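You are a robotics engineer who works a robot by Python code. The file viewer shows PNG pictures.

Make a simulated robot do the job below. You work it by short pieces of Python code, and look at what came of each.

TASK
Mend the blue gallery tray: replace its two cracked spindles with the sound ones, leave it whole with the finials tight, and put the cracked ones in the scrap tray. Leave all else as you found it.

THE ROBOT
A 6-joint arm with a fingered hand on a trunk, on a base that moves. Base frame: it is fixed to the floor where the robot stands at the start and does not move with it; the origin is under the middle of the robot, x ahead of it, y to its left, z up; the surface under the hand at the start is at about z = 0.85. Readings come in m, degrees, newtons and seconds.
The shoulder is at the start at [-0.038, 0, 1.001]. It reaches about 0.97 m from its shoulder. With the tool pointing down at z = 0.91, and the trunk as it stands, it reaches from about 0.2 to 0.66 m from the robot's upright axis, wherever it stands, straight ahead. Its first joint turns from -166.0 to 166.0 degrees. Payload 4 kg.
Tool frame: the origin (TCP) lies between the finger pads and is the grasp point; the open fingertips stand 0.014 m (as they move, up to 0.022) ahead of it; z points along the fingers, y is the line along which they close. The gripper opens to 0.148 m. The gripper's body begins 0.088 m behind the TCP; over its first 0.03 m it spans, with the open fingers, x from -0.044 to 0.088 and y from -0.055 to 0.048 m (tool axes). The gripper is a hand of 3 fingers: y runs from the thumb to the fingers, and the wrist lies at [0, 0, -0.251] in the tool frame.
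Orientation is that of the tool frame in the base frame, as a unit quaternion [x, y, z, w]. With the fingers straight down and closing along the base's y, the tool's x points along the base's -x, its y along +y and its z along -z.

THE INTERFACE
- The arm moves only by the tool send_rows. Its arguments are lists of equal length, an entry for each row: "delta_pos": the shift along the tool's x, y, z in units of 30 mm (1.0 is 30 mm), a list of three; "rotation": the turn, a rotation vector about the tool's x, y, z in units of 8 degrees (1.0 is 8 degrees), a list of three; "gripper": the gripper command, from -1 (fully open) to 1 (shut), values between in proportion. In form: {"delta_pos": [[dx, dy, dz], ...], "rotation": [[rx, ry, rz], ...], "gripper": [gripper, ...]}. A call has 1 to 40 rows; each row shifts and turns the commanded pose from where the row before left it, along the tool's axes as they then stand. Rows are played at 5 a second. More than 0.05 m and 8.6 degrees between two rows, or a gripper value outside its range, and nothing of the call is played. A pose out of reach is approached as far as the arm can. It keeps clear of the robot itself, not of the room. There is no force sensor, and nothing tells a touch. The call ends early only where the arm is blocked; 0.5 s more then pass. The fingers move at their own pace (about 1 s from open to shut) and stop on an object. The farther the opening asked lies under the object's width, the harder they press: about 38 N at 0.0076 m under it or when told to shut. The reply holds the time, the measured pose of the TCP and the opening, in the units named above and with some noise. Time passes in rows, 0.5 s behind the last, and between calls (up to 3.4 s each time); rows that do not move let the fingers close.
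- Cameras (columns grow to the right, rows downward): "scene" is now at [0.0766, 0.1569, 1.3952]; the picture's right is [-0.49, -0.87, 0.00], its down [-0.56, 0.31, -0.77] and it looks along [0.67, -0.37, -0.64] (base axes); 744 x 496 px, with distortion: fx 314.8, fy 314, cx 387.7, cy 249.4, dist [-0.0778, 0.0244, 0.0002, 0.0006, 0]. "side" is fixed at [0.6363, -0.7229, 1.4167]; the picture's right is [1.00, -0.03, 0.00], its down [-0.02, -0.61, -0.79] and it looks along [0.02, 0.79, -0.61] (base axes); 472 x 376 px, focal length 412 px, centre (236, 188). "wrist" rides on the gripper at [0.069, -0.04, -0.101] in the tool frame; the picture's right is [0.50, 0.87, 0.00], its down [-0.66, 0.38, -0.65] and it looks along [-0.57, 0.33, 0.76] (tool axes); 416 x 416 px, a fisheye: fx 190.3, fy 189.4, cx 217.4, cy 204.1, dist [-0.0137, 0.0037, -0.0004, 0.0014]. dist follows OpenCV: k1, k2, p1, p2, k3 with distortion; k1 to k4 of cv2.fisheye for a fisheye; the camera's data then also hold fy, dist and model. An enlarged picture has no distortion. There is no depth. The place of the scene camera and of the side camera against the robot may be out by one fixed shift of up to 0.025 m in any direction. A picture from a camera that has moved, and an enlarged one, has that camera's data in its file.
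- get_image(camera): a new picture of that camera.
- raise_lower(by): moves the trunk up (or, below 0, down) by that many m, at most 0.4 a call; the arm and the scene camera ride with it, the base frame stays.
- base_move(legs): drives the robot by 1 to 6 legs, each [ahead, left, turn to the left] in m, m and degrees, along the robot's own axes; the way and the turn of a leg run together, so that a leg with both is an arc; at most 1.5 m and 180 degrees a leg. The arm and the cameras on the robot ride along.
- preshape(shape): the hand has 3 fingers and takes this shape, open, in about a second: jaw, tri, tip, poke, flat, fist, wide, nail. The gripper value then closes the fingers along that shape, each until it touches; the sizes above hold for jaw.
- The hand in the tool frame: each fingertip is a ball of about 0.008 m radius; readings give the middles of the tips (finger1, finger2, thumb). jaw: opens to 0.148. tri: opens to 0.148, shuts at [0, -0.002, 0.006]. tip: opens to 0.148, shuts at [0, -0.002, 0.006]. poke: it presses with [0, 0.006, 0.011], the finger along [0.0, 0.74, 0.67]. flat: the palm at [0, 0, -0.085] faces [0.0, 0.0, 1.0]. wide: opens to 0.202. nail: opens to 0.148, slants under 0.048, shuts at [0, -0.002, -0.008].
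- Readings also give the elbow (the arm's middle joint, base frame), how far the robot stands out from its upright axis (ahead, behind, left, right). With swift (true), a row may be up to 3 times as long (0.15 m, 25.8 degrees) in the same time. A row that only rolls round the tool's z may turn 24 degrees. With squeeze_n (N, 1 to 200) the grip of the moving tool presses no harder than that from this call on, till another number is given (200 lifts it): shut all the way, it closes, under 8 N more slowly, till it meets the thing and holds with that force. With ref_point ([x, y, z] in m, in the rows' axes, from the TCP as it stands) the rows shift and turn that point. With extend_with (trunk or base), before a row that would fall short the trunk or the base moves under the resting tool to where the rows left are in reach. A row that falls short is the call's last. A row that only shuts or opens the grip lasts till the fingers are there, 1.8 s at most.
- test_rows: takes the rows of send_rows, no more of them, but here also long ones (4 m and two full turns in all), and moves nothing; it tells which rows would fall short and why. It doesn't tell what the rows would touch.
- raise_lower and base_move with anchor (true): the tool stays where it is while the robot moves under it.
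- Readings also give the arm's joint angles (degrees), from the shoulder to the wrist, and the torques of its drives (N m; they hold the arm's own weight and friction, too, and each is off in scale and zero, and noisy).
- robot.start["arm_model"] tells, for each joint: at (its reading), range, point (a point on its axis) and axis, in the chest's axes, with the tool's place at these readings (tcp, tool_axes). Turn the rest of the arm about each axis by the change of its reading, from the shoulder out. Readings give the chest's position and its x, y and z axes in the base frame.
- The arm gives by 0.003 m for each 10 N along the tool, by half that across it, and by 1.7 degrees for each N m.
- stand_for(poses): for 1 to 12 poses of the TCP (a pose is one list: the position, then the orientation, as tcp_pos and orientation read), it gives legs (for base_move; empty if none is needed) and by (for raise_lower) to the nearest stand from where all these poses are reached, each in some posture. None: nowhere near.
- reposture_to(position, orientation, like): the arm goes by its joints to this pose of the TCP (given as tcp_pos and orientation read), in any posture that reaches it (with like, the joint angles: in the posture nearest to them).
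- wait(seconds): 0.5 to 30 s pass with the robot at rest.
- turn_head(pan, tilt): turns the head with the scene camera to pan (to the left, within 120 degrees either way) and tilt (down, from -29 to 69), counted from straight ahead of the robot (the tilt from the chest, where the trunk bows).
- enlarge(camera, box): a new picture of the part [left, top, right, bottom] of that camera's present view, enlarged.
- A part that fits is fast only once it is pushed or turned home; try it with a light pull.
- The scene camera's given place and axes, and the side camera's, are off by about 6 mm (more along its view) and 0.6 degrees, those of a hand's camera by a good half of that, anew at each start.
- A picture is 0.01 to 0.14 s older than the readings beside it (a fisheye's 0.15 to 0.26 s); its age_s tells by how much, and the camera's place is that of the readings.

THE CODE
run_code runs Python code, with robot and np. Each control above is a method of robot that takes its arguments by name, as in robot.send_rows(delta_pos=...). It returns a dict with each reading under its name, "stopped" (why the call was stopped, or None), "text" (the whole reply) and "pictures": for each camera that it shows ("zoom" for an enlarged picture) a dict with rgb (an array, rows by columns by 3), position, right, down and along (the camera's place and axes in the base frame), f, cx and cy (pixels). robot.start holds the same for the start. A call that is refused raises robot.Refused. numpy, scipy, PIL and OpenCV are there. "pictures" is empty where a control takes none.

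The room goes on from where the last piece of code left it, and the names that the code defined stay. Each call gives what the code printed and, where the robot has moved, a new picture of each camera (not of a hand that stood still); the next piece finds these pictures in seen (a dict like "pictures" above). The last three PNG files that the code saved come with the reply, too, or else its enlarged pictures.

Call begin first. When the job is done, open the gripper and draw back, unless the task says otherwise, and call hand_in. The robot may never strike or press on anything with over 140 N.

Request:
begin()

```text
The code runs in /workdir/runs/start0.
clock: 0.0
tcp_pos: [0.4215, -0.0943, 1.0834]
orientation: [0.0, 1.0, 0.001, 0.0]
opening: 0.1475
shape: jaw
fingertips: [[0.0712, 0.0406, 0.0058], [-0.0708, 0.0413, 0.0067], [0.0003, -0.0822, 0.0056]]
joint angles: [13.9, 2.1, 0.0, 86.8, 2.7, 80.1, -104.1]
joint torques: [2.58, -14.45, -0.86, -6.68, -0.03, -0.02, 0.03]
elbow: [0.0847, -0.0112, 1.3566]
trunk travel left (down, up): [-0.15, 0.167]
robot x, y, heading: [0.0019, -0.0004, 0.1]
stands out: [0.504, 0.316, 0.363, 0.26]
chest position: [-0.0679, 0.0001, 1.0064]
chest axes: [[0.9806, 0.0, -0.196], [0.0, 1.0, 0.0], [0.196, 0.0, 0.9806]]
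head pan, tilt: [-29.3, 40.0]
at 0 s; pictures: scene, wrist, side
```

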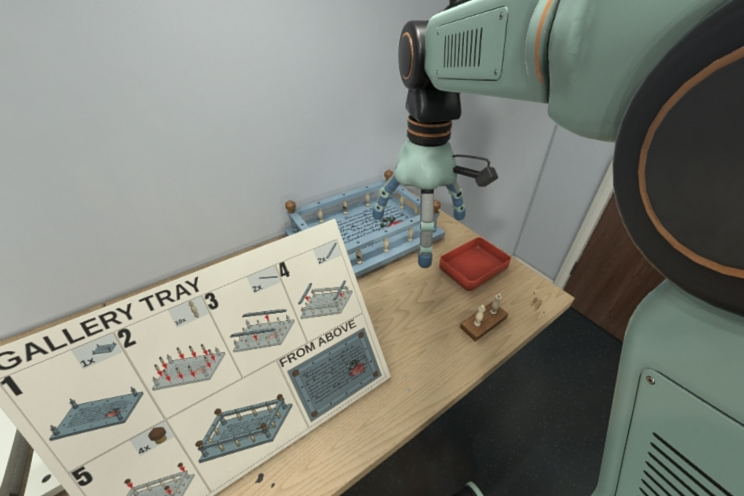

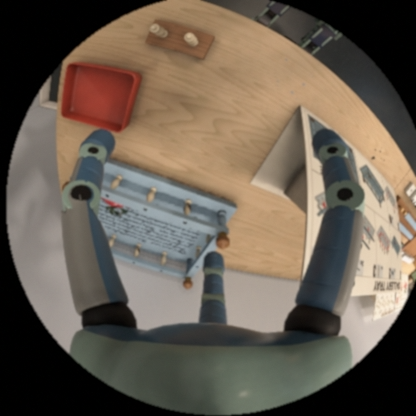

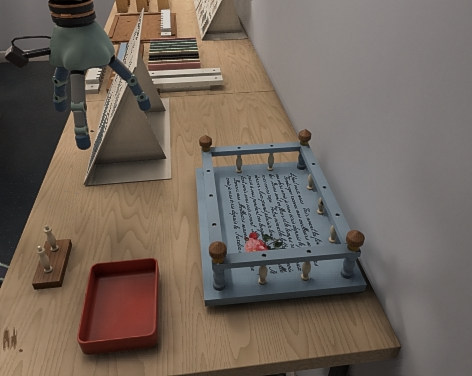

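```python
from PIL import Image
print(robot.start.keys())
print(robot.start['arm_model'])
def save(p,name):
    Image.fromarray(p['rgb']).save(name)
def zoom(cam,box,name):
    r=robot.enlarge(camera=cam,box=box)
    p=r['pictures']['zoom']; save(p,name); return p
z1=zoom('scene',[0,240,400,496],'a.png')
z2=zoom('side',[180,110,390,320],'b.png')
z3=zoom('scene',[270,160,530,340],'c.png')
print({k:v for k,v in z1.items() if k!='rgb'}, z1['rgb'].shape)
```

```text
dict_keys(['stopped', 'text', 'clock', 'tcp_pos', 'orientation', 'opening', 'shape', 'fingertips', 'joint angles', 'joint torques', 'elbow', 'trunk travel left (down, up)', 'robot x, y, heading', 'stands out', 'chest position', 'chest axes', 'head pan, tilt', 'pictures', 'arm_model'])
{'at': [13.91, 2.1, 0.0, 86.83, 2.74, 80.1, -104.12], 'range': [[-164.0, 164.0], [-84.0, 118.0], [0.0, 0.0], [2.0, 147.0], [-164.0, 164.0], [-115.0, 115.0], [-172.0, 172.0]], 'point': [[0.03, 0.0, -0.1675], [0.03, 0.0, 0.0], [0.034, -0.001, 0.1122], [0.0802, -0.0124, 0.3728], [0.1868, -0.0388, 0.4128], [0.4149, -0.0953, 0.4172], [0.4286, -0.0953, 0.3486]], 'axis': [[0.0, 0.0, -1.0], [0.2404, 0.9707, 0.0], [0.0, 0.0, 0.0], [0.2404, 0.9707, 0.0], [0.9705, -0.2403, 0.0187], [0.2392, 0.9698, 0.0479], [0.1961, 0.0, -0.9806]], 'slides': [False, False, False, False, False, False, False], 'tcp': [0.464, -0.0953, 0.1714], 'tool_axes': [[-0.9806, 0.0, -0.1961], [0.0, 1.0, 0.0], [0.1961, 0.0, -0.9806]]}
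{'position': array([0.0766, 0.1569, 1.3952]), 'right': array([-0.4888, -0.8724,  0.    ]), 'down': array([-0.5609,  0.3143, -0.7659]), 'along': array([ 0.6682, -0.3744, -0.643 ]), 'f': 548.7, 'cx': 721.7, 'cy': 30.7, 'age_s': 0.038} (500, 744, 3)
at 0 s; pictures: a.png, b.png, c.png
```

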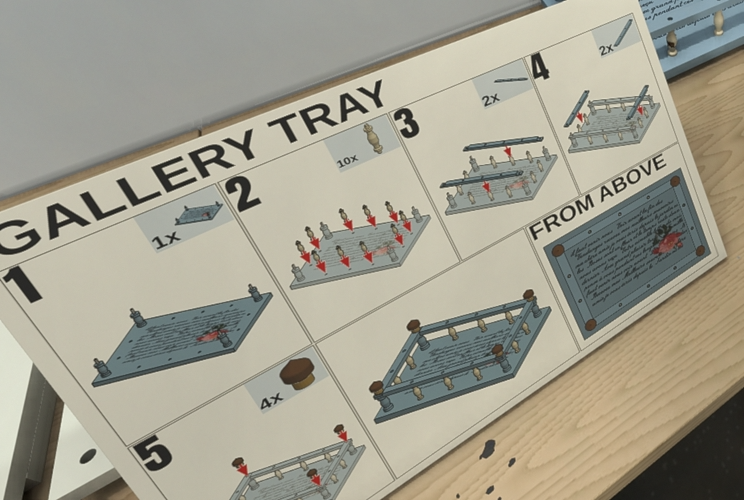

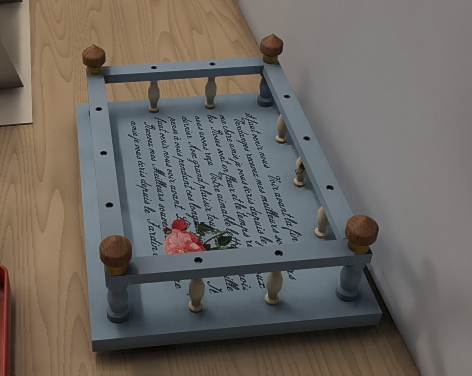

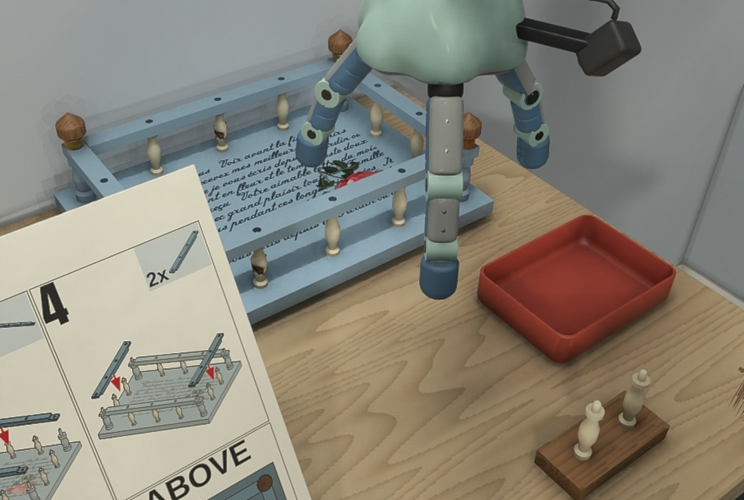

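```python
z1=zoom('scene',[210,260,310,370],'a.png')
z2=zoom('scene',[270,230,370,330],'b.png')
z3=zoom('scene',[60,400,240,496],'c.png')
```

```text
at 0 s; pictures: a.png, b.png, c.png
```

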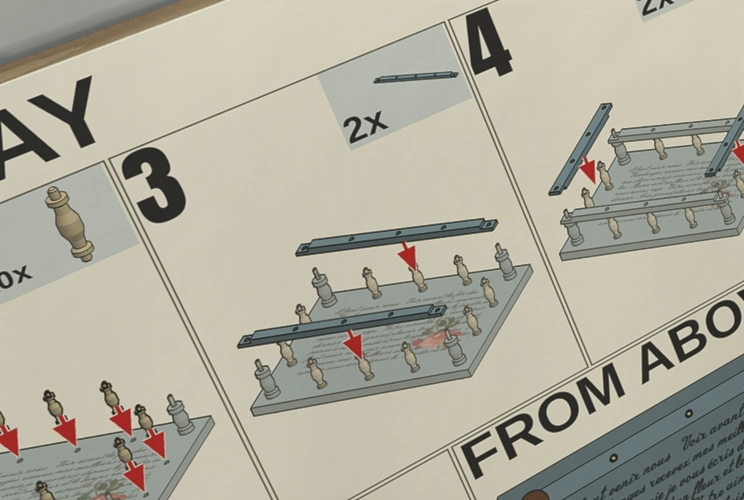

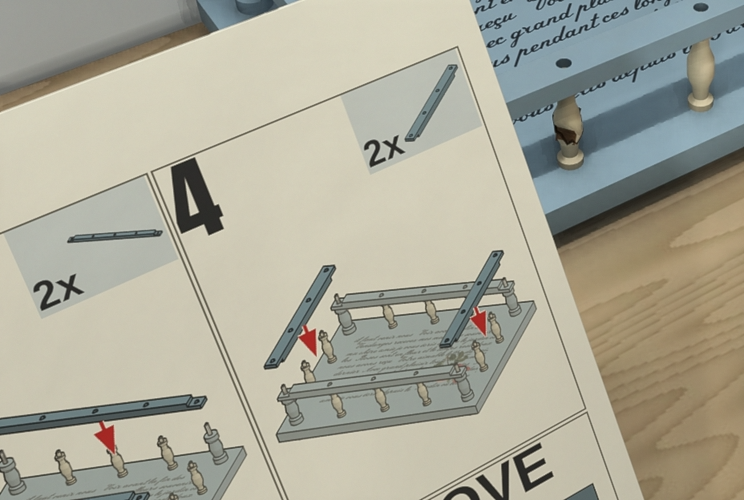

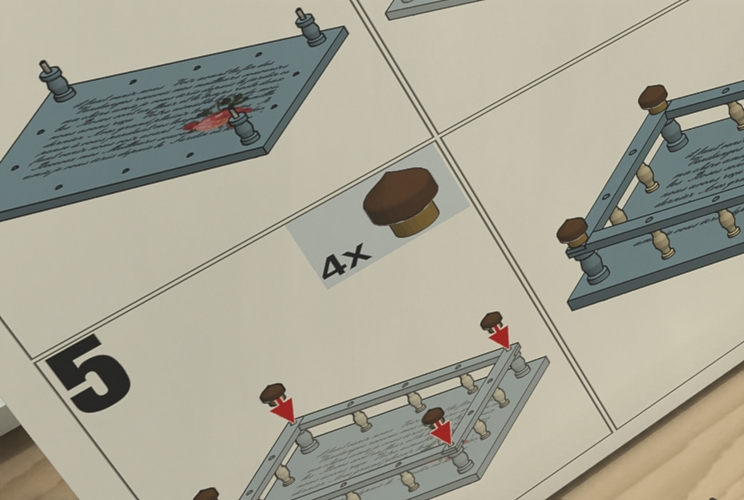

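```python
z1=zoom('side',[190,225,290,315],'a.png')
z2=zoom('side',[285,170,385,305],'b.png')
z3=zoom('scene',[450,280,520,345],'c.png')
```

```text
at 0 s; pictures: a.png, b.png, c.png
```

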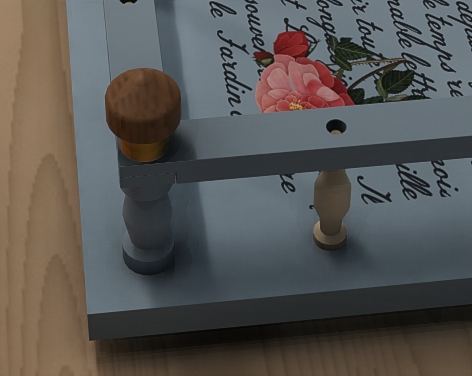

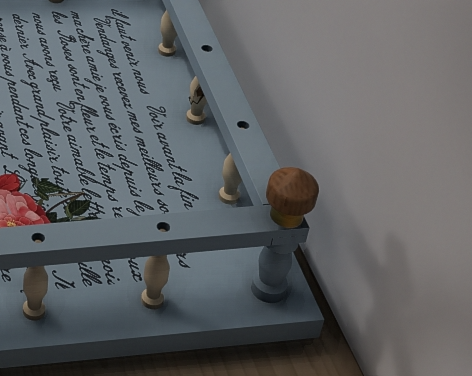

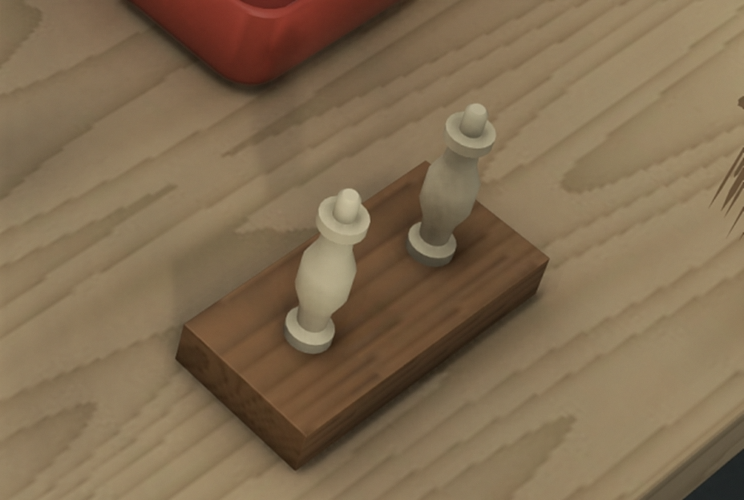

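```python
import cv2, time
from scipy.spatial.transform import Rotation as Rot
from scipy.optimize import least_squares
np.set_printoptions(precision=4,suppress=True,linewidth=150)
for k,p in robot.start['pictures'].items(): print(k,{a:b for a,b in p.items() if a!='rgb'})
def camR(p):
    R=np.c_[p['right'],p['down'],p['along']]
    u,s,vt=np.linalg.svd(R); return u@vt
def ray_c(p,uv):
    uv=np.array(uv,float).reshape(-1,1,2)
    K=np.array([[p['f'],0,p['cx']],[0,p.get('fy',p['f']),p['cy']],[0,0,1]])
    if 'dist' in p and p['dist'] is not None:
        if 'fish' in str(p.get('model','')):
            n=cv2.fisheye.undistortPoints(uv,K,np.array(p['dist'],float))
        else:
            n=cv2.undistortPoints(uv,K,np.array(p['dist'],float))
        n=n.reshape(-1,2)
    else:
        n=(uv.reshape(-1,2)-[p['cx'],p['cy']])/[p['f'],p.get('fy',p['f'])]
    d=np.c_[n,np.ones(len(n))]; d/=np.linalg.norm(d,axis=1)[:,None]
    return d[0] if len(d)==1 else d
def ray(p,uv):
    return np.array(p['position']), ray_c(p,uv)@camR(p).T
def onz(p,uv,z):
    o,d=ray(p,uv); return o+d*(z-o[2])/d[2]
def tri(rs):
    A=np.zeros((3,3));b=np.zeros(3)
    for o,d in rs:
        M=np.eye(3)-np.outer(d,d);A+=M;b+=M@o
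    x=np.linalg.solve(A,b)
    return x,[round(float(np.linalg.norm(np.cross(x-o,d))),4) for o,d in rs]
S0=robot.start['pictures']
sc,sd,wr=S0['scene'],S0['side'],S0['wrist']
print(tri([ray(sc,(291,206)),ray(sd,(305,136))]))
print(tri([ray(sc,(388,175)),ray(sd,(355,239))]))
print(tri([ray(sc,(437,206)),ray(sd,(218,250))]))
print(tri([ray(wr,(223,241)),ray(sd,(205,143))]))
print(tri([ray(wr,(187,283)),ray(sd,(305,136))]))
for n,uv in dict(redA=(80,352),redB=(158,347),redC=(158,260),redD=(92,265),edge=(400,347),edge2=(0,290),edge3=(55,150),wall=(250,40),sheet1=(85,184),sheet2=(170,177),sheet3=(168,98),hold=(50,265)).items(): print(n,onz(sd,uv,0.85))
print(robot.start['text'])
```

```text
scene {'position': array([0.0766, 0.1569, 1.3952]), 'right': array([-0.4888, -0.8724,  0.    ]), 'down': array([-0.5609,  0.3143, -0.7659]), 'along': array([ 0.6682, -0.3744, -0.643 ]), 'f': 314.8, 'cx': 387.7, 'cy': 249.4, 'fy': 314.0, 'dist': array([-0.0778,  0.0244,  0.0002,  0.0006,  0.    ]), 'model': 'radial', 'age_s': 0.038}
wrist {'position': array([ 0.3527, -0.1361,  1.1853]), 'right': array([-0.5002,  0.8659, -0.0001]), 'down': array([0.6547, 0.3782, 0.6545]), 'along': array([ 0.5668,  0.3273, -0.7561]), 'f': 190.3, 'cx': 217.4, 'cy': 204.1, 'fy': 189.4, 'dist': array([-0.0137,  0.0037, -0.0004,  0.0014]), 'model': 'fisheye', 'age_s': 0.214}
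side {'position': array([ 0.6363, -0.7229,  1.4167]), 'right': array([ 0.9996, -0.0276,  0.    ]), 'down': array([-0.0168, -0.6098, -0.7924]), 'along': array([ 0.0218,  0.7921, -0.61  ]), 'f': 412.4, 'cx': 236.0, 'cy': 188.0, 'age_s': 0.034}
(array([0.8034, 0.0386, 0.9644]), [0.0029, 0.0029])
(array([ 0.8338, -0.2676,  0.9608]), [0.001, 0.001])
(array([ 0.6189, -0.2895,  0.9634]), [0.0031, 0.0031])
(array([0.5917, 0.0143, 0.9669]), [0.0013, 0.0013])
(array([0.8025, 0.0305, 0.9684]), [0.0033, 0.0033])
redA [ 0.4139 -0.3798  0.85  ]
redB [ 0.5288 -0.3749  0.85  ]
redC [ 0.5074 -0.1997  0.85  ]
redD [ 0.3893 -0.2086  0.85  ]
edge [ 0.8919 -0.3849  0.85  ]
edge2 [ 0.2465 -0.2609  0.85  ]
edge3 [0.198  0.1851 0.85  ]
wall [0.7439 1.0347 0.85  ]
sheet1 [0.3126 0.0374 0.85  ]
sheet2 [0.5038 0.0593 0.85  ]
sheet3 [0.4557 0.4825 0.85  ]
hold [ 0.3132 -0.2065  0.85  ]
clock: 0.0
tcp_pos: [0.4215, -0.0943, 1.0834]
orientation: [0.0, 1.0, 0.001, 0.0]
opening: 0.1475
shape: jaw
fingertips: [[0.0712, 0.0406, 0.0058], [-0.0708, 0.0413, 0.0067], [0.0003, -0.0822, 0.0056]]
joint angles: [13.9, 2.1, 0.0, 86.8, 2.7, 80.1, -104.1]
joint torques: [2.58, -14.45, -0.86, -6.68, -0.03, -0.02, 0.03]
elbow: [0.0847, -0.0112, 1.3566]
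trunk travel left (down, up): [-0.15, 0.167]
robot x, y, heading: [0.0019, -0.0004, 0.1]
stands out: [0.504, 0.316, 0.363, 0.26]
chest position: [-0.0679, 0.0001, 1.0064]
chest axes: [[0.9806, 0.0, -0.196], [0.0, 1.0, 0.0], [0.196, 0.0, 0.9806]]
head pan, tilt: [-29.3, 40.0]
at 0 s; pictures: none, as the robot has not moved
```

```python
r=robot.turn_head(pan=0,tilt=69); print(r['text'])
r=robot.get_image(camera='scene'); save(r['pictures']['scene'],'a.png')
r=robot.turn_head(pan=50,tilt=55)
r=robot.get_image(camera='scene'); save(r['pictures']['scene'],'b.png')
r=robot.turn_head(pan=-70,tilt=60)
r=robot.get_image(camera='scene'); save(r['pictures']['scene'],'c.png')
r=robot.turn_head(pan=-25,tilt=40)
```

```text
clock: 1.3
tcp_pos: [0.4215, -0.0943, 1.0834]
orientation: [0.0, 1.0, 0.001, 0.0]
opening: 0.1475
shape: jaw
fingertips: [[0.0712, 0.0406, 0.0058], [-0.0708, 0.0413, 0.0067], [0.0003, -0.0822, 0.0056]]
joint angles: [13.9, 2.1, 0.0, 86.8, 2.7, 80.1, -104.1]
joint torques: [2.46, -14.37, -1.0, -6.71, 0.01, 0.02, 0.05]
elbow: [0.0847, -0.0112, 1.3566]
trunk travel left (down, up): [-0.15, 0.167]
robot x, y, heading: [0.0019, -0.0004, 0.1]
stands out: [0.504, 0.316, 0.335, 0.26]
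chest position: [-0.0679, 0.0001, 1.0064]
chest axes: [[0.9806, 0.0, -0.196], [0.0, 1.0, 0.0], [0.196, 0.0, 0.9806]]
head pan, tilt: [0.0, 68.8]
at 7 s; pictures: scene, wrist, side, a.png, b.png, c.png
```

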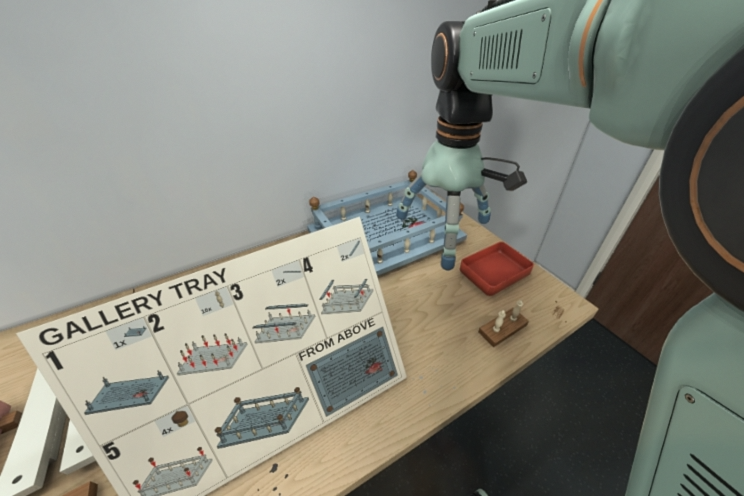

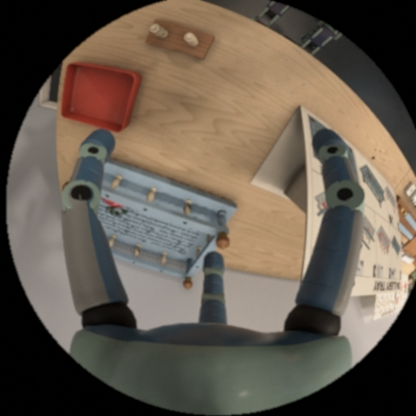

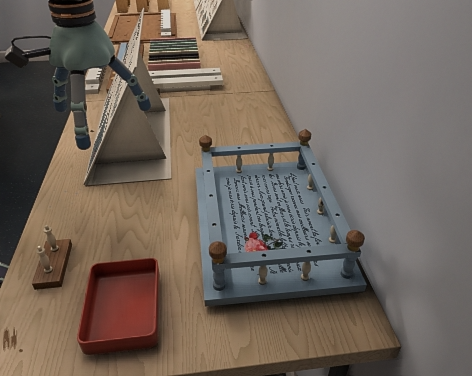

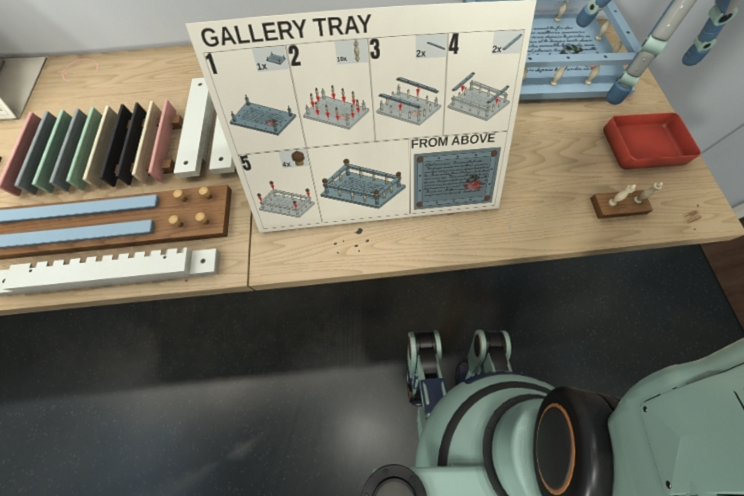

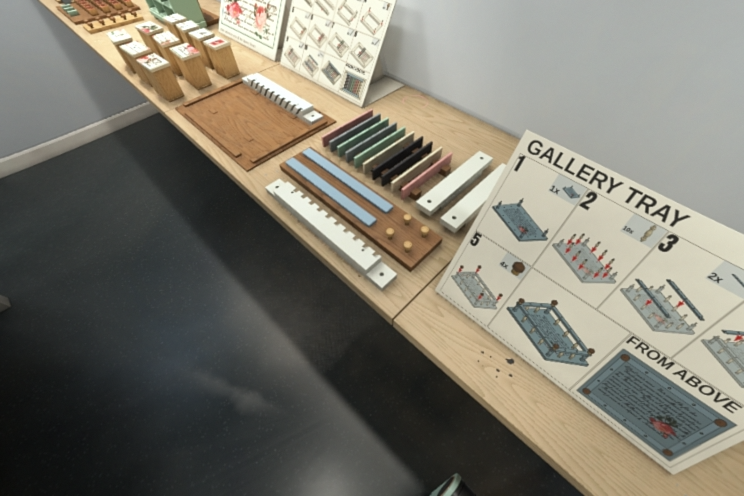

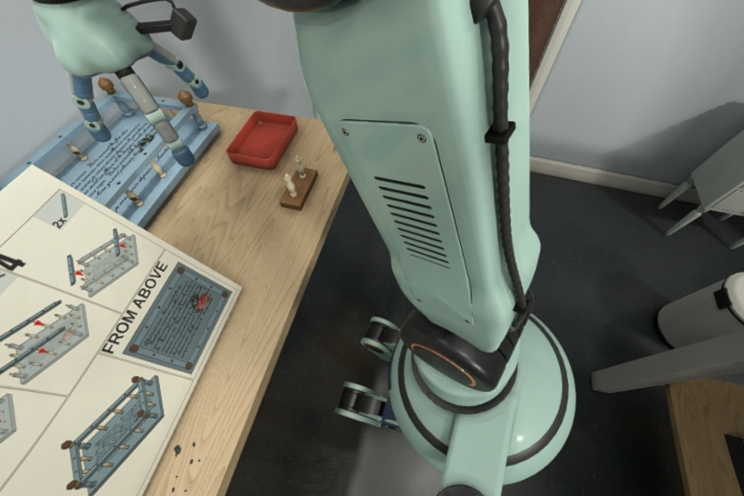

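```python
def Rdown(yaw):
    # yaw 0: tool y along base +y, tool x along -x
    return Rot.from_euler('z',yaw,degrees=True)*Rot.from_quat([0,1,0,0])
def P(p,yaw): return list(p)+list(Rdown(yaw).as_quat())
fin=[(0.8034,0.0386),(0.8338,-0.2676),(0.6189,-0.2895),(0.5917,0.0143)]
for zs in ([0.96],[0.89,1.05]):
    ps=[P((x,y,z),0) for x,y in fin for z in zs]
    print(robot.stand_for(poses=ps))
    print(robot.stand_for(poses=ps+[P((0.31,-0.2,0.88),0),P((0.46,-0.29,0.88),0)]))
r=robot.turn_head(pan=-100,tilt=45)
r=robot.get_image(camera='scene'); save(r['pictures']['scene'],'a.png')
r=robot.turn_head(pan=-25,tilt=40)
```

```text
{'stopped': None, 'text': 'legs: [[0.375, -0.15, 0.0], [0.0, 0.0, 60.0]]\nby: -0.1', 'legs': [[0.375, -0.15, 0.0], [0.0, 0.0, 60.0]], 'by': -0.1, 'pictures': {}}
{'stopped': None, 'text': 'legs: [[0.6, -0.525, 0.0], [0.0, 0.0, 60.0]]\nby: 0.1', 'legs': [[0.6, -0.525, 0.0], [0.0, 0.0, 60.0]], 'by': 0.1, 'pictures': {}}
{'stopped': None, 'text': 'legs: [[0.3, -0.15, 0.0], [0.0, 0.0, 90.0]]\nby: -0.1', 'legs': [[0.3, -0.15, 0.0], [0.0, 0.0, 90.0]], 'by': -0.1, 'pictures': {}}
{'stopped': None, 'text': 'legs: None\nby: None', 'legs': None, 'by': None, 'pictures': {}}
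at 11 s; pictures: scene, wrist, side, a.png
```

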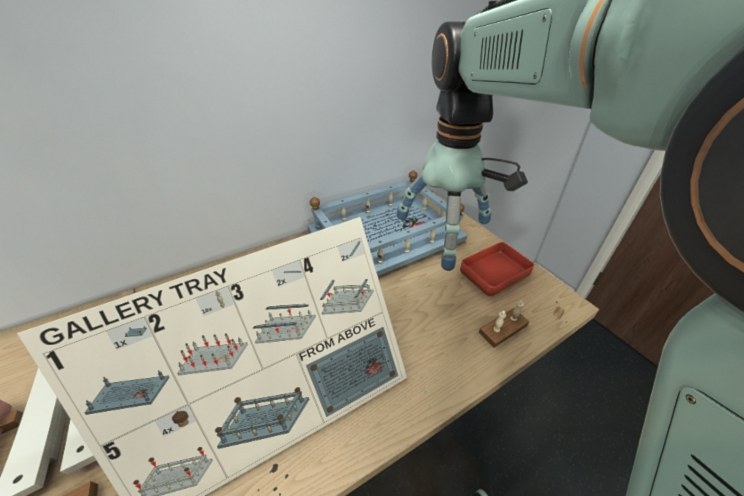

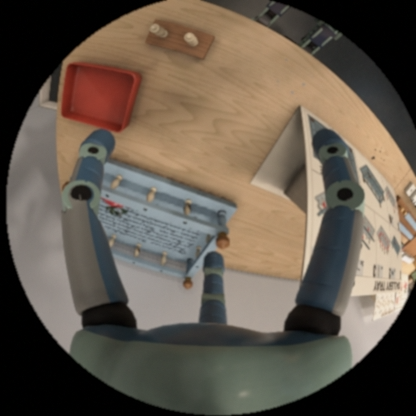

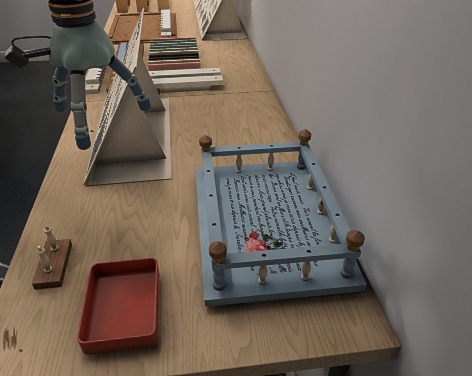

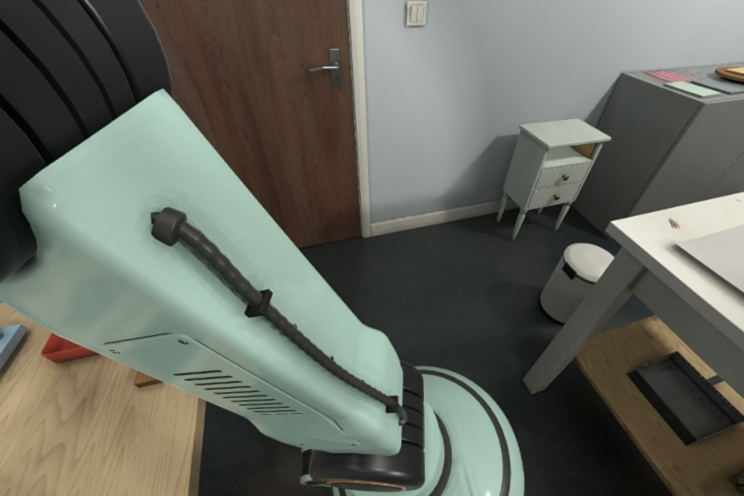

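```python
r=robot.turn_head(pan=-100,tilt=45)
p=robot.get_image(camera='scene')['pictures']['scene']
for n,uv in dict(door=(365,237),door2=(303,247),wall2=(497,213),leg=(535,392)).items(): print(n,onz(p,uv,0))
print('white table',onz(p,(607,225),0.8))
r=robot.raise_lower(by=0.165); print(r['text'])
r=robot.turn_head(pan=-30,tilt=69)
r=robot.get_image(camera='scene'); save(r['pictures']['scene'],'a.png'); pa=r['pictures']['scene']
r=robot.turn_head(pan=-25,tilt=40)
```

```text
door [-0.1524 -1.3933  0.    ]
door2 [ 0.2451 -1.3698  0.    ]
wall2 [-1.1076 -1.4816  0.    ]
leg [-0.7571 -0.2737  0.    ]
white table [-0.7951 -0.456   0.8   ]
clock: 15.0
tcp_pos: [0.4188, -0.0959, 1.2483]
orientation: [0.0, 1.0, 0.001, 0.001]
opening: 0.1475
shape: jaw
fingertips: [[0.0712, 0.0406, 0.0058], [-0.0708, 0.0413, 0.0067], [0.0003, -0.0822, 0.0056]]
joint angles: [13.3, 4.4, 0.0, 92.8, 1.1, 78.6, -103.5]
joint torques: [2.69, -11.56, -0.96, -6.88, 0.06, 0.03, -0.03]
elbow: [0.0851, -0.0144, 1.529]
trunk travel left (down, up): [-0.315, 0.002]
robot x, y, heading: [0.0016, -0.0004, 0.1]
stands out: [0.501, 0.26, 0.333, 0.26]
chest position: [-0.0401, 0.0, 1.1673]
chest axes: [[0.9973, 0.0, -0.074], [0.0, 1.0, 0.0], [0.074, 0.0, 0.9973]]
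head pan, tilt: [-100.1, 45.0]
at 18 s; pictures: scene, wrist, side, a.png
```

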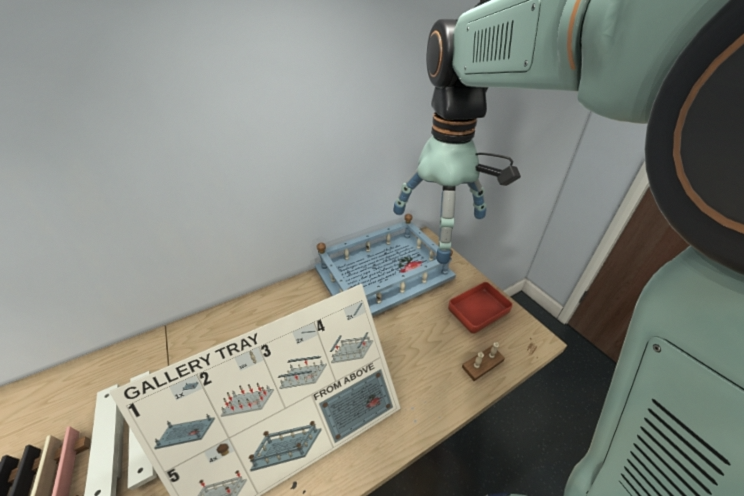

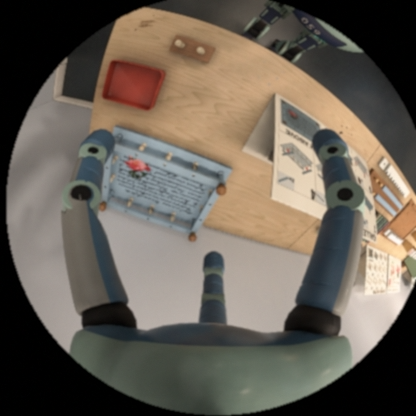

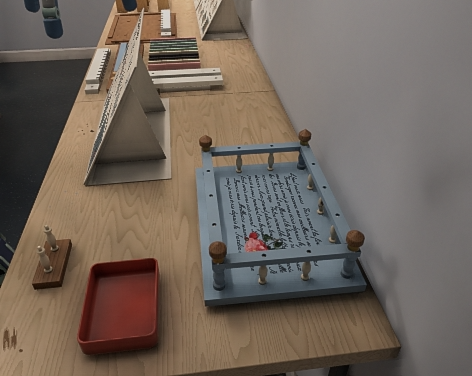

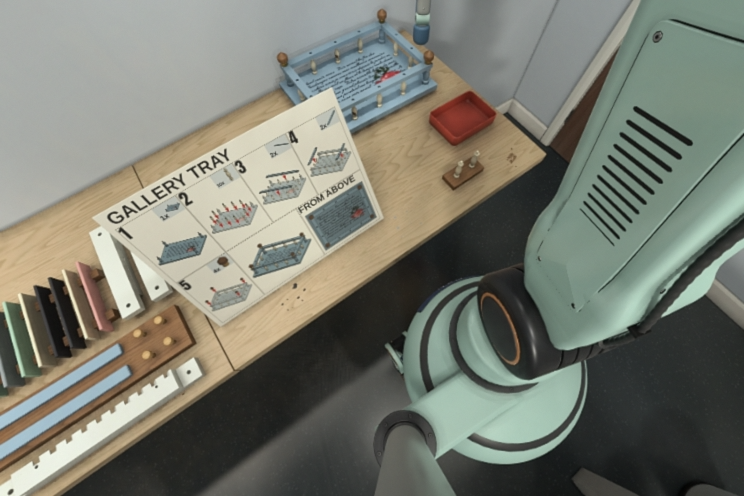

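```python
class ST: pass
st=ST()
def upd(r):
    if 'tcp_pos' in r:
        st.r=r; st.p=np.array(r['tcp_pos'],float); st.R=Rot.from_quat(r['orientation']); st.op=r['opening']
    return r
def sync():
    st.cp=st.p.copy(); st.cR=st.R
upd(robot.wait(seconds=0.5)); sync(); st.g=-1.0
def mkrows(wps,p0=None,R0=None,g0=None):
    # wps: list of (p,R,g,step_m,step_deg)
    p=st.cp.copy() if p0 is None else p0; R=st.cR if R0 is None else R0; g=st.g if g0 is None else g0
    D=[];W=[];G=[]
    for (p1,R1,g1,sm,sd_) in wps:
        p1=p.copy() if p1 is None else np.array(p1,float); R1=R if R1 is None else R1; g1=g if g1 is None else g1
        rv=(R.inv()*R1).as_rotvec()
        n=int(max(1,np.ceil(np.linalg.norm(p1-p)/sm-1e-6),np.ceil(np.degrees(np.linalg.norm(rv))/sd_-1e-6)))
        dp=(p1-p)/n
        for i in range(n):
            D.append(list(R.inv().apply(dp)/0.03)); W.append(list(np.degrees(rv/n)/8)); G.append(float(g1))
            R=R*Rot.from_rotvec(rv/n)
        p=p1; R=R1; g=g1
    return D,W,G,p,R,g
def show(r=None):
    r=r or st.r
    e=(st.R*st.cR.inv()).as_rotvec(degrees=True)
    print('t',r['clock'],'p',st.p,'err mm',np.round((st.p-st.cp)*1000,1),'rot err',np.round(e,2),'yaw',round(yaw_of(st.R),1),'op',r['opening'],'q',r['joint angles'],'tau',r['joint torques'],'STOP' if r['stopped'] else '',r['stopped'] or '')
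def yaw_of(R):
    y=R.apply([0,1,0]); return float(np.degrees(np.arctan2(-y[0],y[1])))
def play(wps,quiet=False,**kw):
    D,W,G,p,R,g=mkrows(wps)
    for i in range(0,len(D),40):
        r=upd(robot.send_rows(delta_pos=D[i:i+40],rotation=W[i:i+40],gripper=G[i:i+40],**kw))
        if r['stopped']:
            st.g=G[min(i+39,len(G)-1)]; print('STOPPED',r['text']); sync(); raise RuntimeError('stopped: '+str(r['stopped']))
    st.cp,st.cR,st.g=p,R,g
    if not quiet: show(r)
    return r
def go(p=None,R=None,g=None,sm=0.025,sd=7.5,quiet=False,**kw):
    if isinstance(R,(int,float)): R=Rdown(R)
    return play([(p,R,g,sm,sd)],quiet=quiet,**kw)
def test(wps):
    D,W,G,p,R,g=mkrows(wps)
    return robot.test_rows(delta_pos=D,rotation=W,gripper=G)['text']
def pic(cam,name=None):
    p=robot.get_image(camera=cam)['pictures'][cam]
    if name: save(p,name)
    return p
r=go(R=-100); print(r['text']); print(r['pictures'].keys())
go(R=-190)
pw=pic('wrist'); print({a:b for a,b in pw.items() if a!='rgb'})
z=zoom('wrist',[60,130,380,416],'a.png');print({a:b for a,b in z.items() if a!='rgb'},z['rgb'].shape)
```

```text
t 21.8 p [ 0.422  -0.0967  1.2492] err mm [ 0.7 -0.5  0.2] rot err [-0.31  0.19  0.02] yaw -100.0 op 0.1475 q [13.2, 4.4, 0.0, 92.5, 0.7, 78.9, -3.2] tau [2.51, -13.12, -0.95, -6.89, 0.03, -0.04, 0.03]  
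clock: 21.8
tcp_pos: [0.422, -0.0967, 1.2492]
orientation: [0.766, 0.643, -0.003, 0.001]
opening: 0.1475
shape: jaw
fingertips: [[0.0712, 0.0406, 0.0058], [-0.0708, 0.0413, 0.0067], [0.0003, -0.0822, 0.0056]]
joint angles: [13.2, 4.4, 0.0, 92.5, 0.7, 78.9, -3.2]
joint torques: [2.51, -13.12, -0.95, -6.89, 0.03, -0.04, 0.03]
elbow: [0.0823, -0.0136, 1.5305]
joints allow a turn about the tool's z of: [170.0, -160.0]
trunk travel left (down, up): [-0.315, 0.002]
robot x, y, heading: [0.0019, -0.0004, 0.1]
stands out: [0.486, 0.26, 0.361, 0.26]
chest position: [-0.0384, -0.0007, 1.1685]
chest axes: [[0.9971, 0.0, -0.0756], [0.0, 1.0, 0.0], [0.0756, 0.0, 0.9971]]
head pan, tilt: [-25.0, 40.1]
dict_keys([])
t 24.5 p [ 0.4214 -0.0962  1.249 ] err mm [0.1 0.  0. ] rot err [-0.1   0.12 -0.21] yaw 169.8 op 0.1475 q [13.3, 4.5, 0.0, 92.7, 0.9, 78.7, 86.7] tau [1.97, -12.52, -0.95, -7.15, -0.01, 0.06, 0.04]  
{'position': array([ 0.4966, -0.0686,  1.3492]), 'right': array([ 0.3383, -0.941 ,  0.    ]), 'down': array([-0.7098, -0.2551,  0.6567]), 'along': array([-0.6179, -0.2222, -0.7542]), 'f': 190.3, 'cx': 217.4, 'cy': 204.1, 'fy': 189.4, 'dist': array([-0.0137,  0.0037, -0.0004,  0.0014]), 'model': 'fisheye', 'age_s': 0.227}
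{'position': array([ 0.4966, -0.0686,  1.3492]), 'right': array([ 0.3383, -0.941 ,  0.    ]), 'down': array([-0.7098, -0.2551,  0.6567]), 'along': array([-0.6179, -0.2222, -0.7542]), 'f': 97.0, 'cx': 207.8, 'cy': 207.8, 'age_s': 0.227} (416, 416, 3)
at 24 s; pictures: scene, wrist, side, a.png
```

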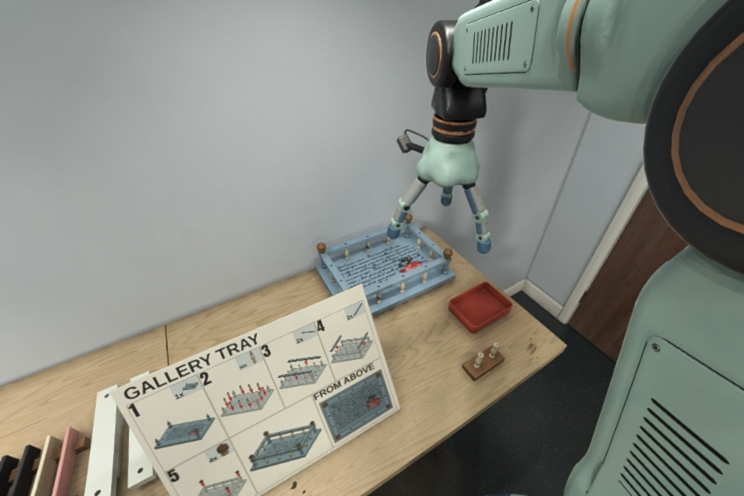

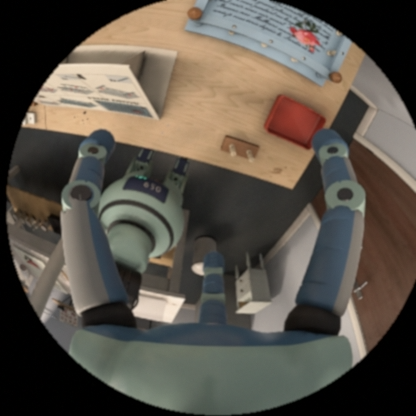

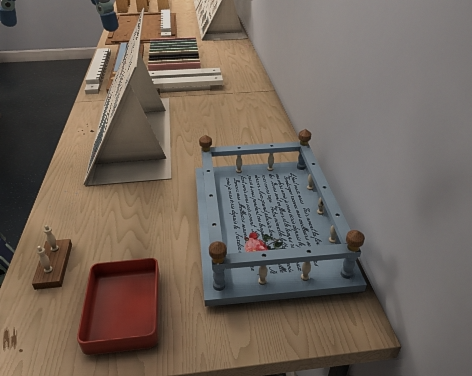

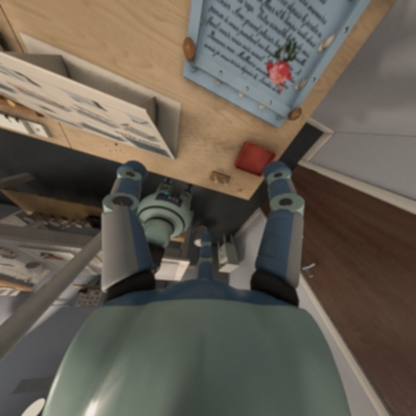

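```python
go([0.38,-0.35,1.2],Rdown(-240))
go([0.25,-0.58,1.1],Rdown(-290))
pw=pic('wrist','b.png')
z=zoom('wrist',[130,110,330,310],'a.png');print({a:b for a,b in z.items() if a!='rgb'},z['rgb'].shape)
```

```text
t 27.1 p [ 0.38   -0.3519  1.2007] err mm [ 0.  -1.9  0.7] rot err [0.16 0.04 0.1 ] yaw 120.1 op 0.1475 q [43.8, 19.6, 0.0, 81.0, 3.1, 76.5, 105.4] tau [2.24, -17.7, -0.83, -6.65, -0.02, -0.06, 0.04]  
t 29.9 p [ 0.2494 -0.58    1.1   ] err mm [-0.6  0.   0. ] rot err [ 0.04 -0.25 -0.2 ] yaw 69.8 op 0.1475 q [67.3, 43.0, 0.0, 60.6, 4.4, 74.7, 131.7] tau [2.84, -23.92, -0.87, -6.36, -0.03, -0.08, 0.02]  
{'position': array([ 0.2623, -0.6585,  1.2013]), 'right': array([-0.985 , -0.1726, -0.0035]), 'down': array([-0.1329,  0.7451,  0.6536]), 'along': array([-0.1102,  0.6443, -0.7568]), 'f': 303.7, 'cx': 175.4, 'cy': 192.2, 'age_s': 0.209} (416, 416, 3)
at 30 s; pictures: scene, wrist, side, b.png, a.png
```

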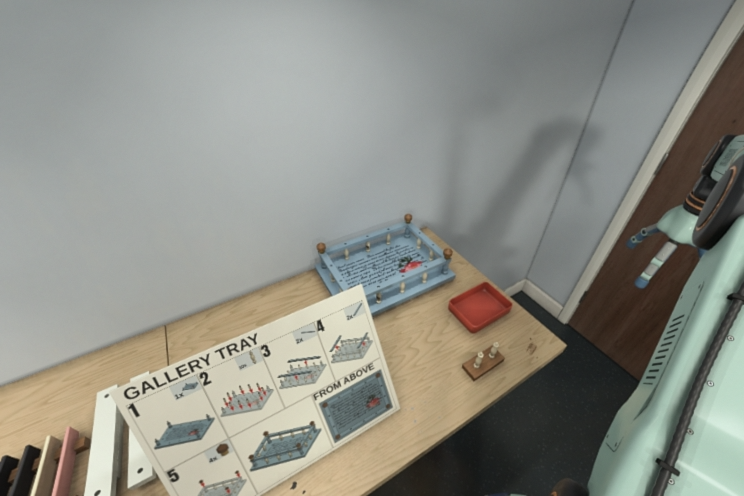

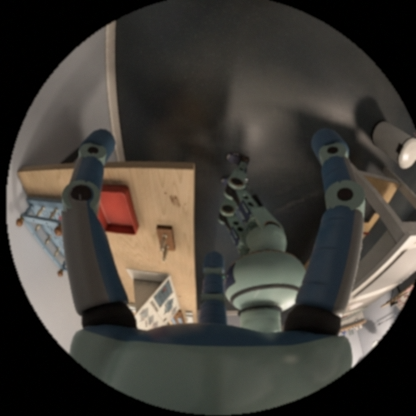

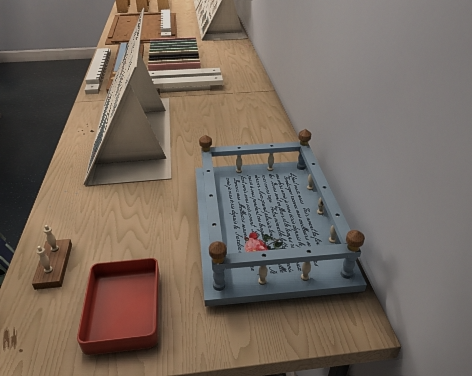

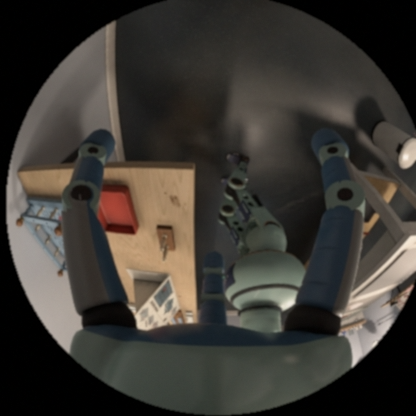

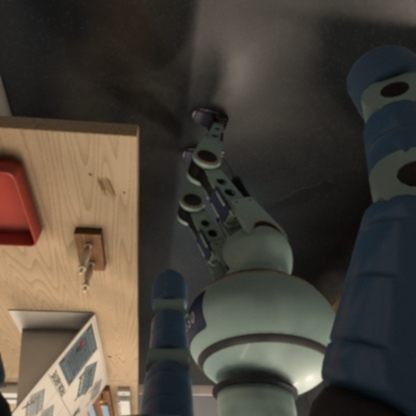

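```python
def ony(p,uv,y):
    o,d=ray(p,uv); return o+d*(y-o[1])/d[1]
for uv in [(188,310),(187,330),(190,355),(205,290),(222,255),(177,215),(215,392),(340,330)]: print(uv,ony(z,uv,0))
for uv in [(139,137),(139,260),(139,385),(0,128)]: print(uv,onz(z,uv,0.85))
for uv in [(22,170),(195,168)]: print(uv,onz(pw,uv,0.85))
print(onz(pw,(112,30),0),onz(pw,(120,150),0))
z2=zoom('wrist',[200,220,320,340],'a.png')
```

```text
(188, 310) [0.1182 0.     0.8433]
(187, 330) [0.1218 0.     0.8906]
(190, 355) [0.1168 0.     0.9427]
(205, 290) [0.0733 0.     0.7863]
(222, 255) [0.0159 0.     0.6705]
(177, 215) [0.1442 0.     0.5348]
(215, 392) [0.0692 0.     1.0075]
(340, 330) [-0.2595  0.      0.8589]
(139, 137) [ 0.2751 -0.4459  0.85  ]
(139, 260) [ 0.2497 -0.1801  0.85  ]
(139, 385) [0.1836 0.5123 0.85  ]
(0, 128) [ 0.4538 -0.4278  0.85  ]
(22, 170) [ 0.8657 -0.3931  0.85  ]
(195, 168) [ 0.2757 -0.4515  0.85  ]
[ 0.9679 -0.9179  0.    ] [ 0.8922 -0.0345  0.    ]
at 30 s; pictures: a.png
```

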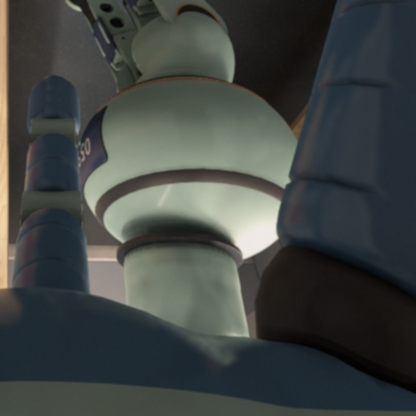

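```python
go([0.36,-0.35,1.25],Rdown(-230))
go([0.38,-0.05,1.27],Rdown(-110))
r=upd(robot.base_move(legs=[[0.0,-0.88,0.0],[0,0,95.5]])); print(r['text']); sync()
r=robot.turn_head(pan=-45,tilt=55)
```

```text
t 32.7 p [ 0.3607 -0.349   1.2509] err mm [0.7 1.  0.9] rot err [-0.46  0.09 -0.16] yaw 129.8 op 0.1475 q [45.4, 16.2, 0.0, 77.7, 2.7, 83.0, 94.5] tau [2.55, -16.06, -0.85, -7.19, 0.11, 0.05, 0.03]  
t 36.3 p [ 0.3813 -0.0479  1.2688] err mm [ 1.3  2.1 -1.2] rot err [-0.23  0.12  0.21] yaw -109.8 op 0.1475 q [7.5, -3.0, 0.0, 98.1, 0.3, 80.7, 12.3] tau [2.44, -9.93, -0.95, -6.95, 0.03, 0.1, 0.05]  
clock: 48.1
tcp_pos: [0.023, -0.4778, 1.2697]
orientation: [0.135, 0.991, -0.002, 0.002]
opening: 0.1475
shape: jaw
fingertips: [[0.0712, 0.0406, 0.0058], [-0.0708, 0.0413, 0.0067], [0.0003, -0.0822, 0.0056]]
joint angles: [7.5, -3.0, 0.0, 98.1, 0.4, 80.7, 12.4]
joint torques: [2.68, -10.08, -1.06, -6.56, 0.11, 0.04, -0.02]
elbow: [0.0056, -0.8242, 1.5399]
trunk travel left (down, up): [-0.313, 0.004]
robot x, y, heading: [0.0022, -0.8628, 94.2]
stands out: [0.457, 0.26, 0.361, 0.26]
chest position: [0.006, -0.9006, 1.1682]
chest axes: [[-0.0759, 0.9942, -0.0755], [-0.9971, -0.0761, 0.0], [-0.0057, 0.0753, 0.9971]]
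head pan, tilt: [-25.0, 40.1]
at 49 s; pictures: scene, wrist, side
```

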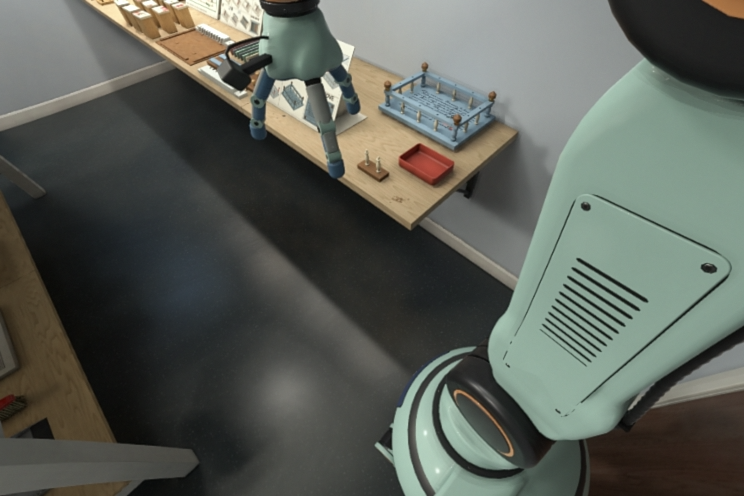

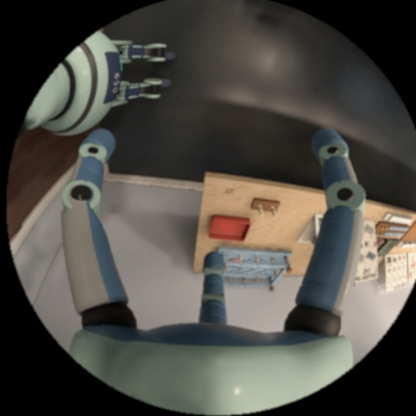

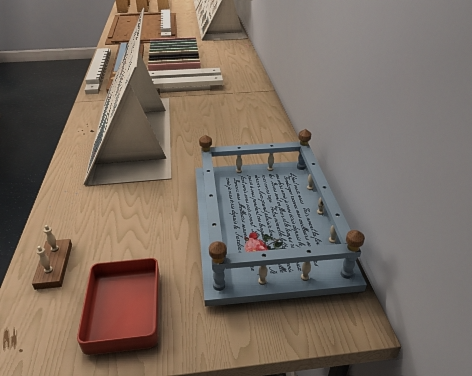

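```python
p=seen['scene']
print(onz(p,(411,224),0.85),onz(p,(518,132),0.85),onz(p,(430,232),0),onz(p,(515,290),0))
def leg_to(x,y,h):
    x0,y0,h0=st.r['robot x, y, heading']; a=np.radians(h0)
    dx,dy=x-x0,y-y0
    return [dx*np.cos(a)+dy*np.sin(a),-dx*np.sin(a)+dy*np.cos(a),h-h0]
upd(robot.wait(seconds=0.5))
l=leg_to(0.575,-0.72,95.5); print(l)
r=upd(robot.base_move(legs=[l])); print(r['text']); sync()
r=robot.turn_head(pan=-40,tilt=60)
```

```text
[ 0.2739 -0.4549  0.85  ] [ 0.8798 -0.3891  0.85  ] [ 0.8397 -0.0978  0.    ] [ 0.9091 -0.6928  0.    ]
[np.float64(0.10148080768877639), np.float64(-0.5815439155135522), 1.4000000000000057]
clock: 55.2
tcp_pos: [0.5675, -0.3273, 1.2687]
orientation: [0.124, 0.992, -0.001, 0.002]
opening: 0.1475
shape: jaw
fingertips: [[0.0712, 0.0406, 0.0058], [-0.0708, 0.0413, 0.0067], [0.0003, -0.0822, 0.0056]]
joint angles: [7.5, -3.0, 0.0, 98.1, 0.4, 80.7, 12.3]
joint torques: [2.34, -10.7, -1.07, -6.67, -0.09, -0.02, 0.05]
elbow: [0.5556, -0.6722, 1.5401]
trunk travel left (down, up): [-0.313, 0.004]
robot x, y, heading: [0.5549, -0.7133, 95.5]
stands out: [0.457, 0.26, 0.351, 0.26]
chest position: [0.5611, -0.7499, 1.1674]
chest axes: [[-0.0992, 0.9922, -0.0757], [-0.995, -0.0995, -0.0004], [-0.0079, 0.0753, 0.9971]]
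head pan, tilt: [-45.0, 55.0]
at 56 s; pictures: scene, wrist, side
```

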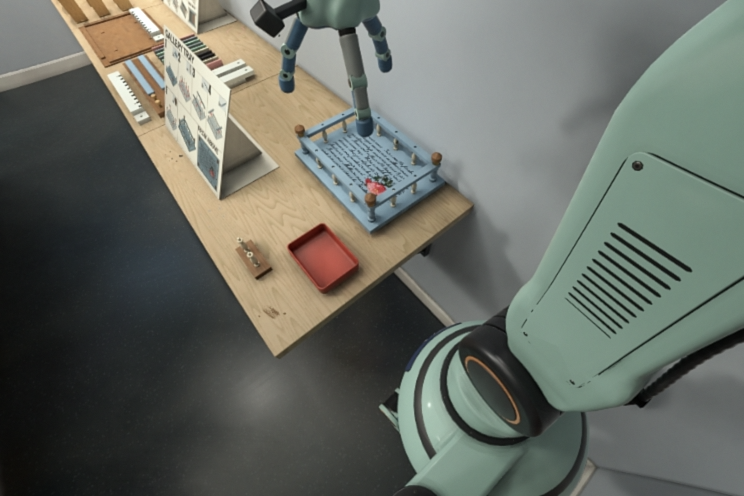

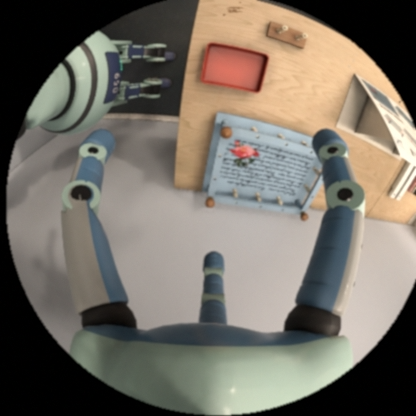

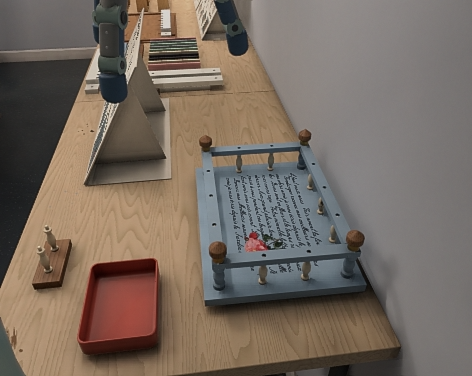

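```python
p=seen['scene']
print(onz(p,(275,352),0.85),onz(p,(473,204),0.85))
upd(robot.wait(seconds=0.5))
l=leg_to(0.565,-0.63,95.5); print(l)
r=upd(robot.base_move(legs=[[float(v) for v in l]])); print(r['text']); sync()
```

```text
[ 0.2778 -0.4489  0.85  ] [ 0.8889 -0.3877  0.85  ]
[np.float64(0.08196763037403583), np.float64(-0.01783837354876964), 0.0]
clock: 58.2
tcp_pos: [0.5759, -0.2432, 1.2694]
orientation: [0.123, 0.992, -0.001, 0.002]
opening: 0.1475
shape: jaw
fingertips: [[0.0712, 0.0406, 0.0058], [-0.0708, 0.0413, 0.0067], [0.0003, -0.0822, 0.0056]]
joint angles: [7.5, -3.0, 0.0, 98.1, 0.4, 80.7, 12.3]
joint torques: [2.2, -10.66, -1.15, -6.57, -0.01, -0.02, 0.07]
elbow: [0.5647, -0.5928, 1.5382]
trunk travel left (down, up): [-0.313, 0.004]
robot x, y, heading: [0.5683, -0.6297, 95.9]
stands out: [0.458, 0.26, 0.348, 0.26]
chest position: [0.5709, -0.6673, 1.167]
chest axes: [[-0.1011, 0.9919, -0.0764], [-0.9948, -0.1014, 0.0001], [-0.0077, 0.076, 0.9971]]
head pan, tilt: [-39.9, 60.1]
at 58 s; pictures: scene, wrist, side
```

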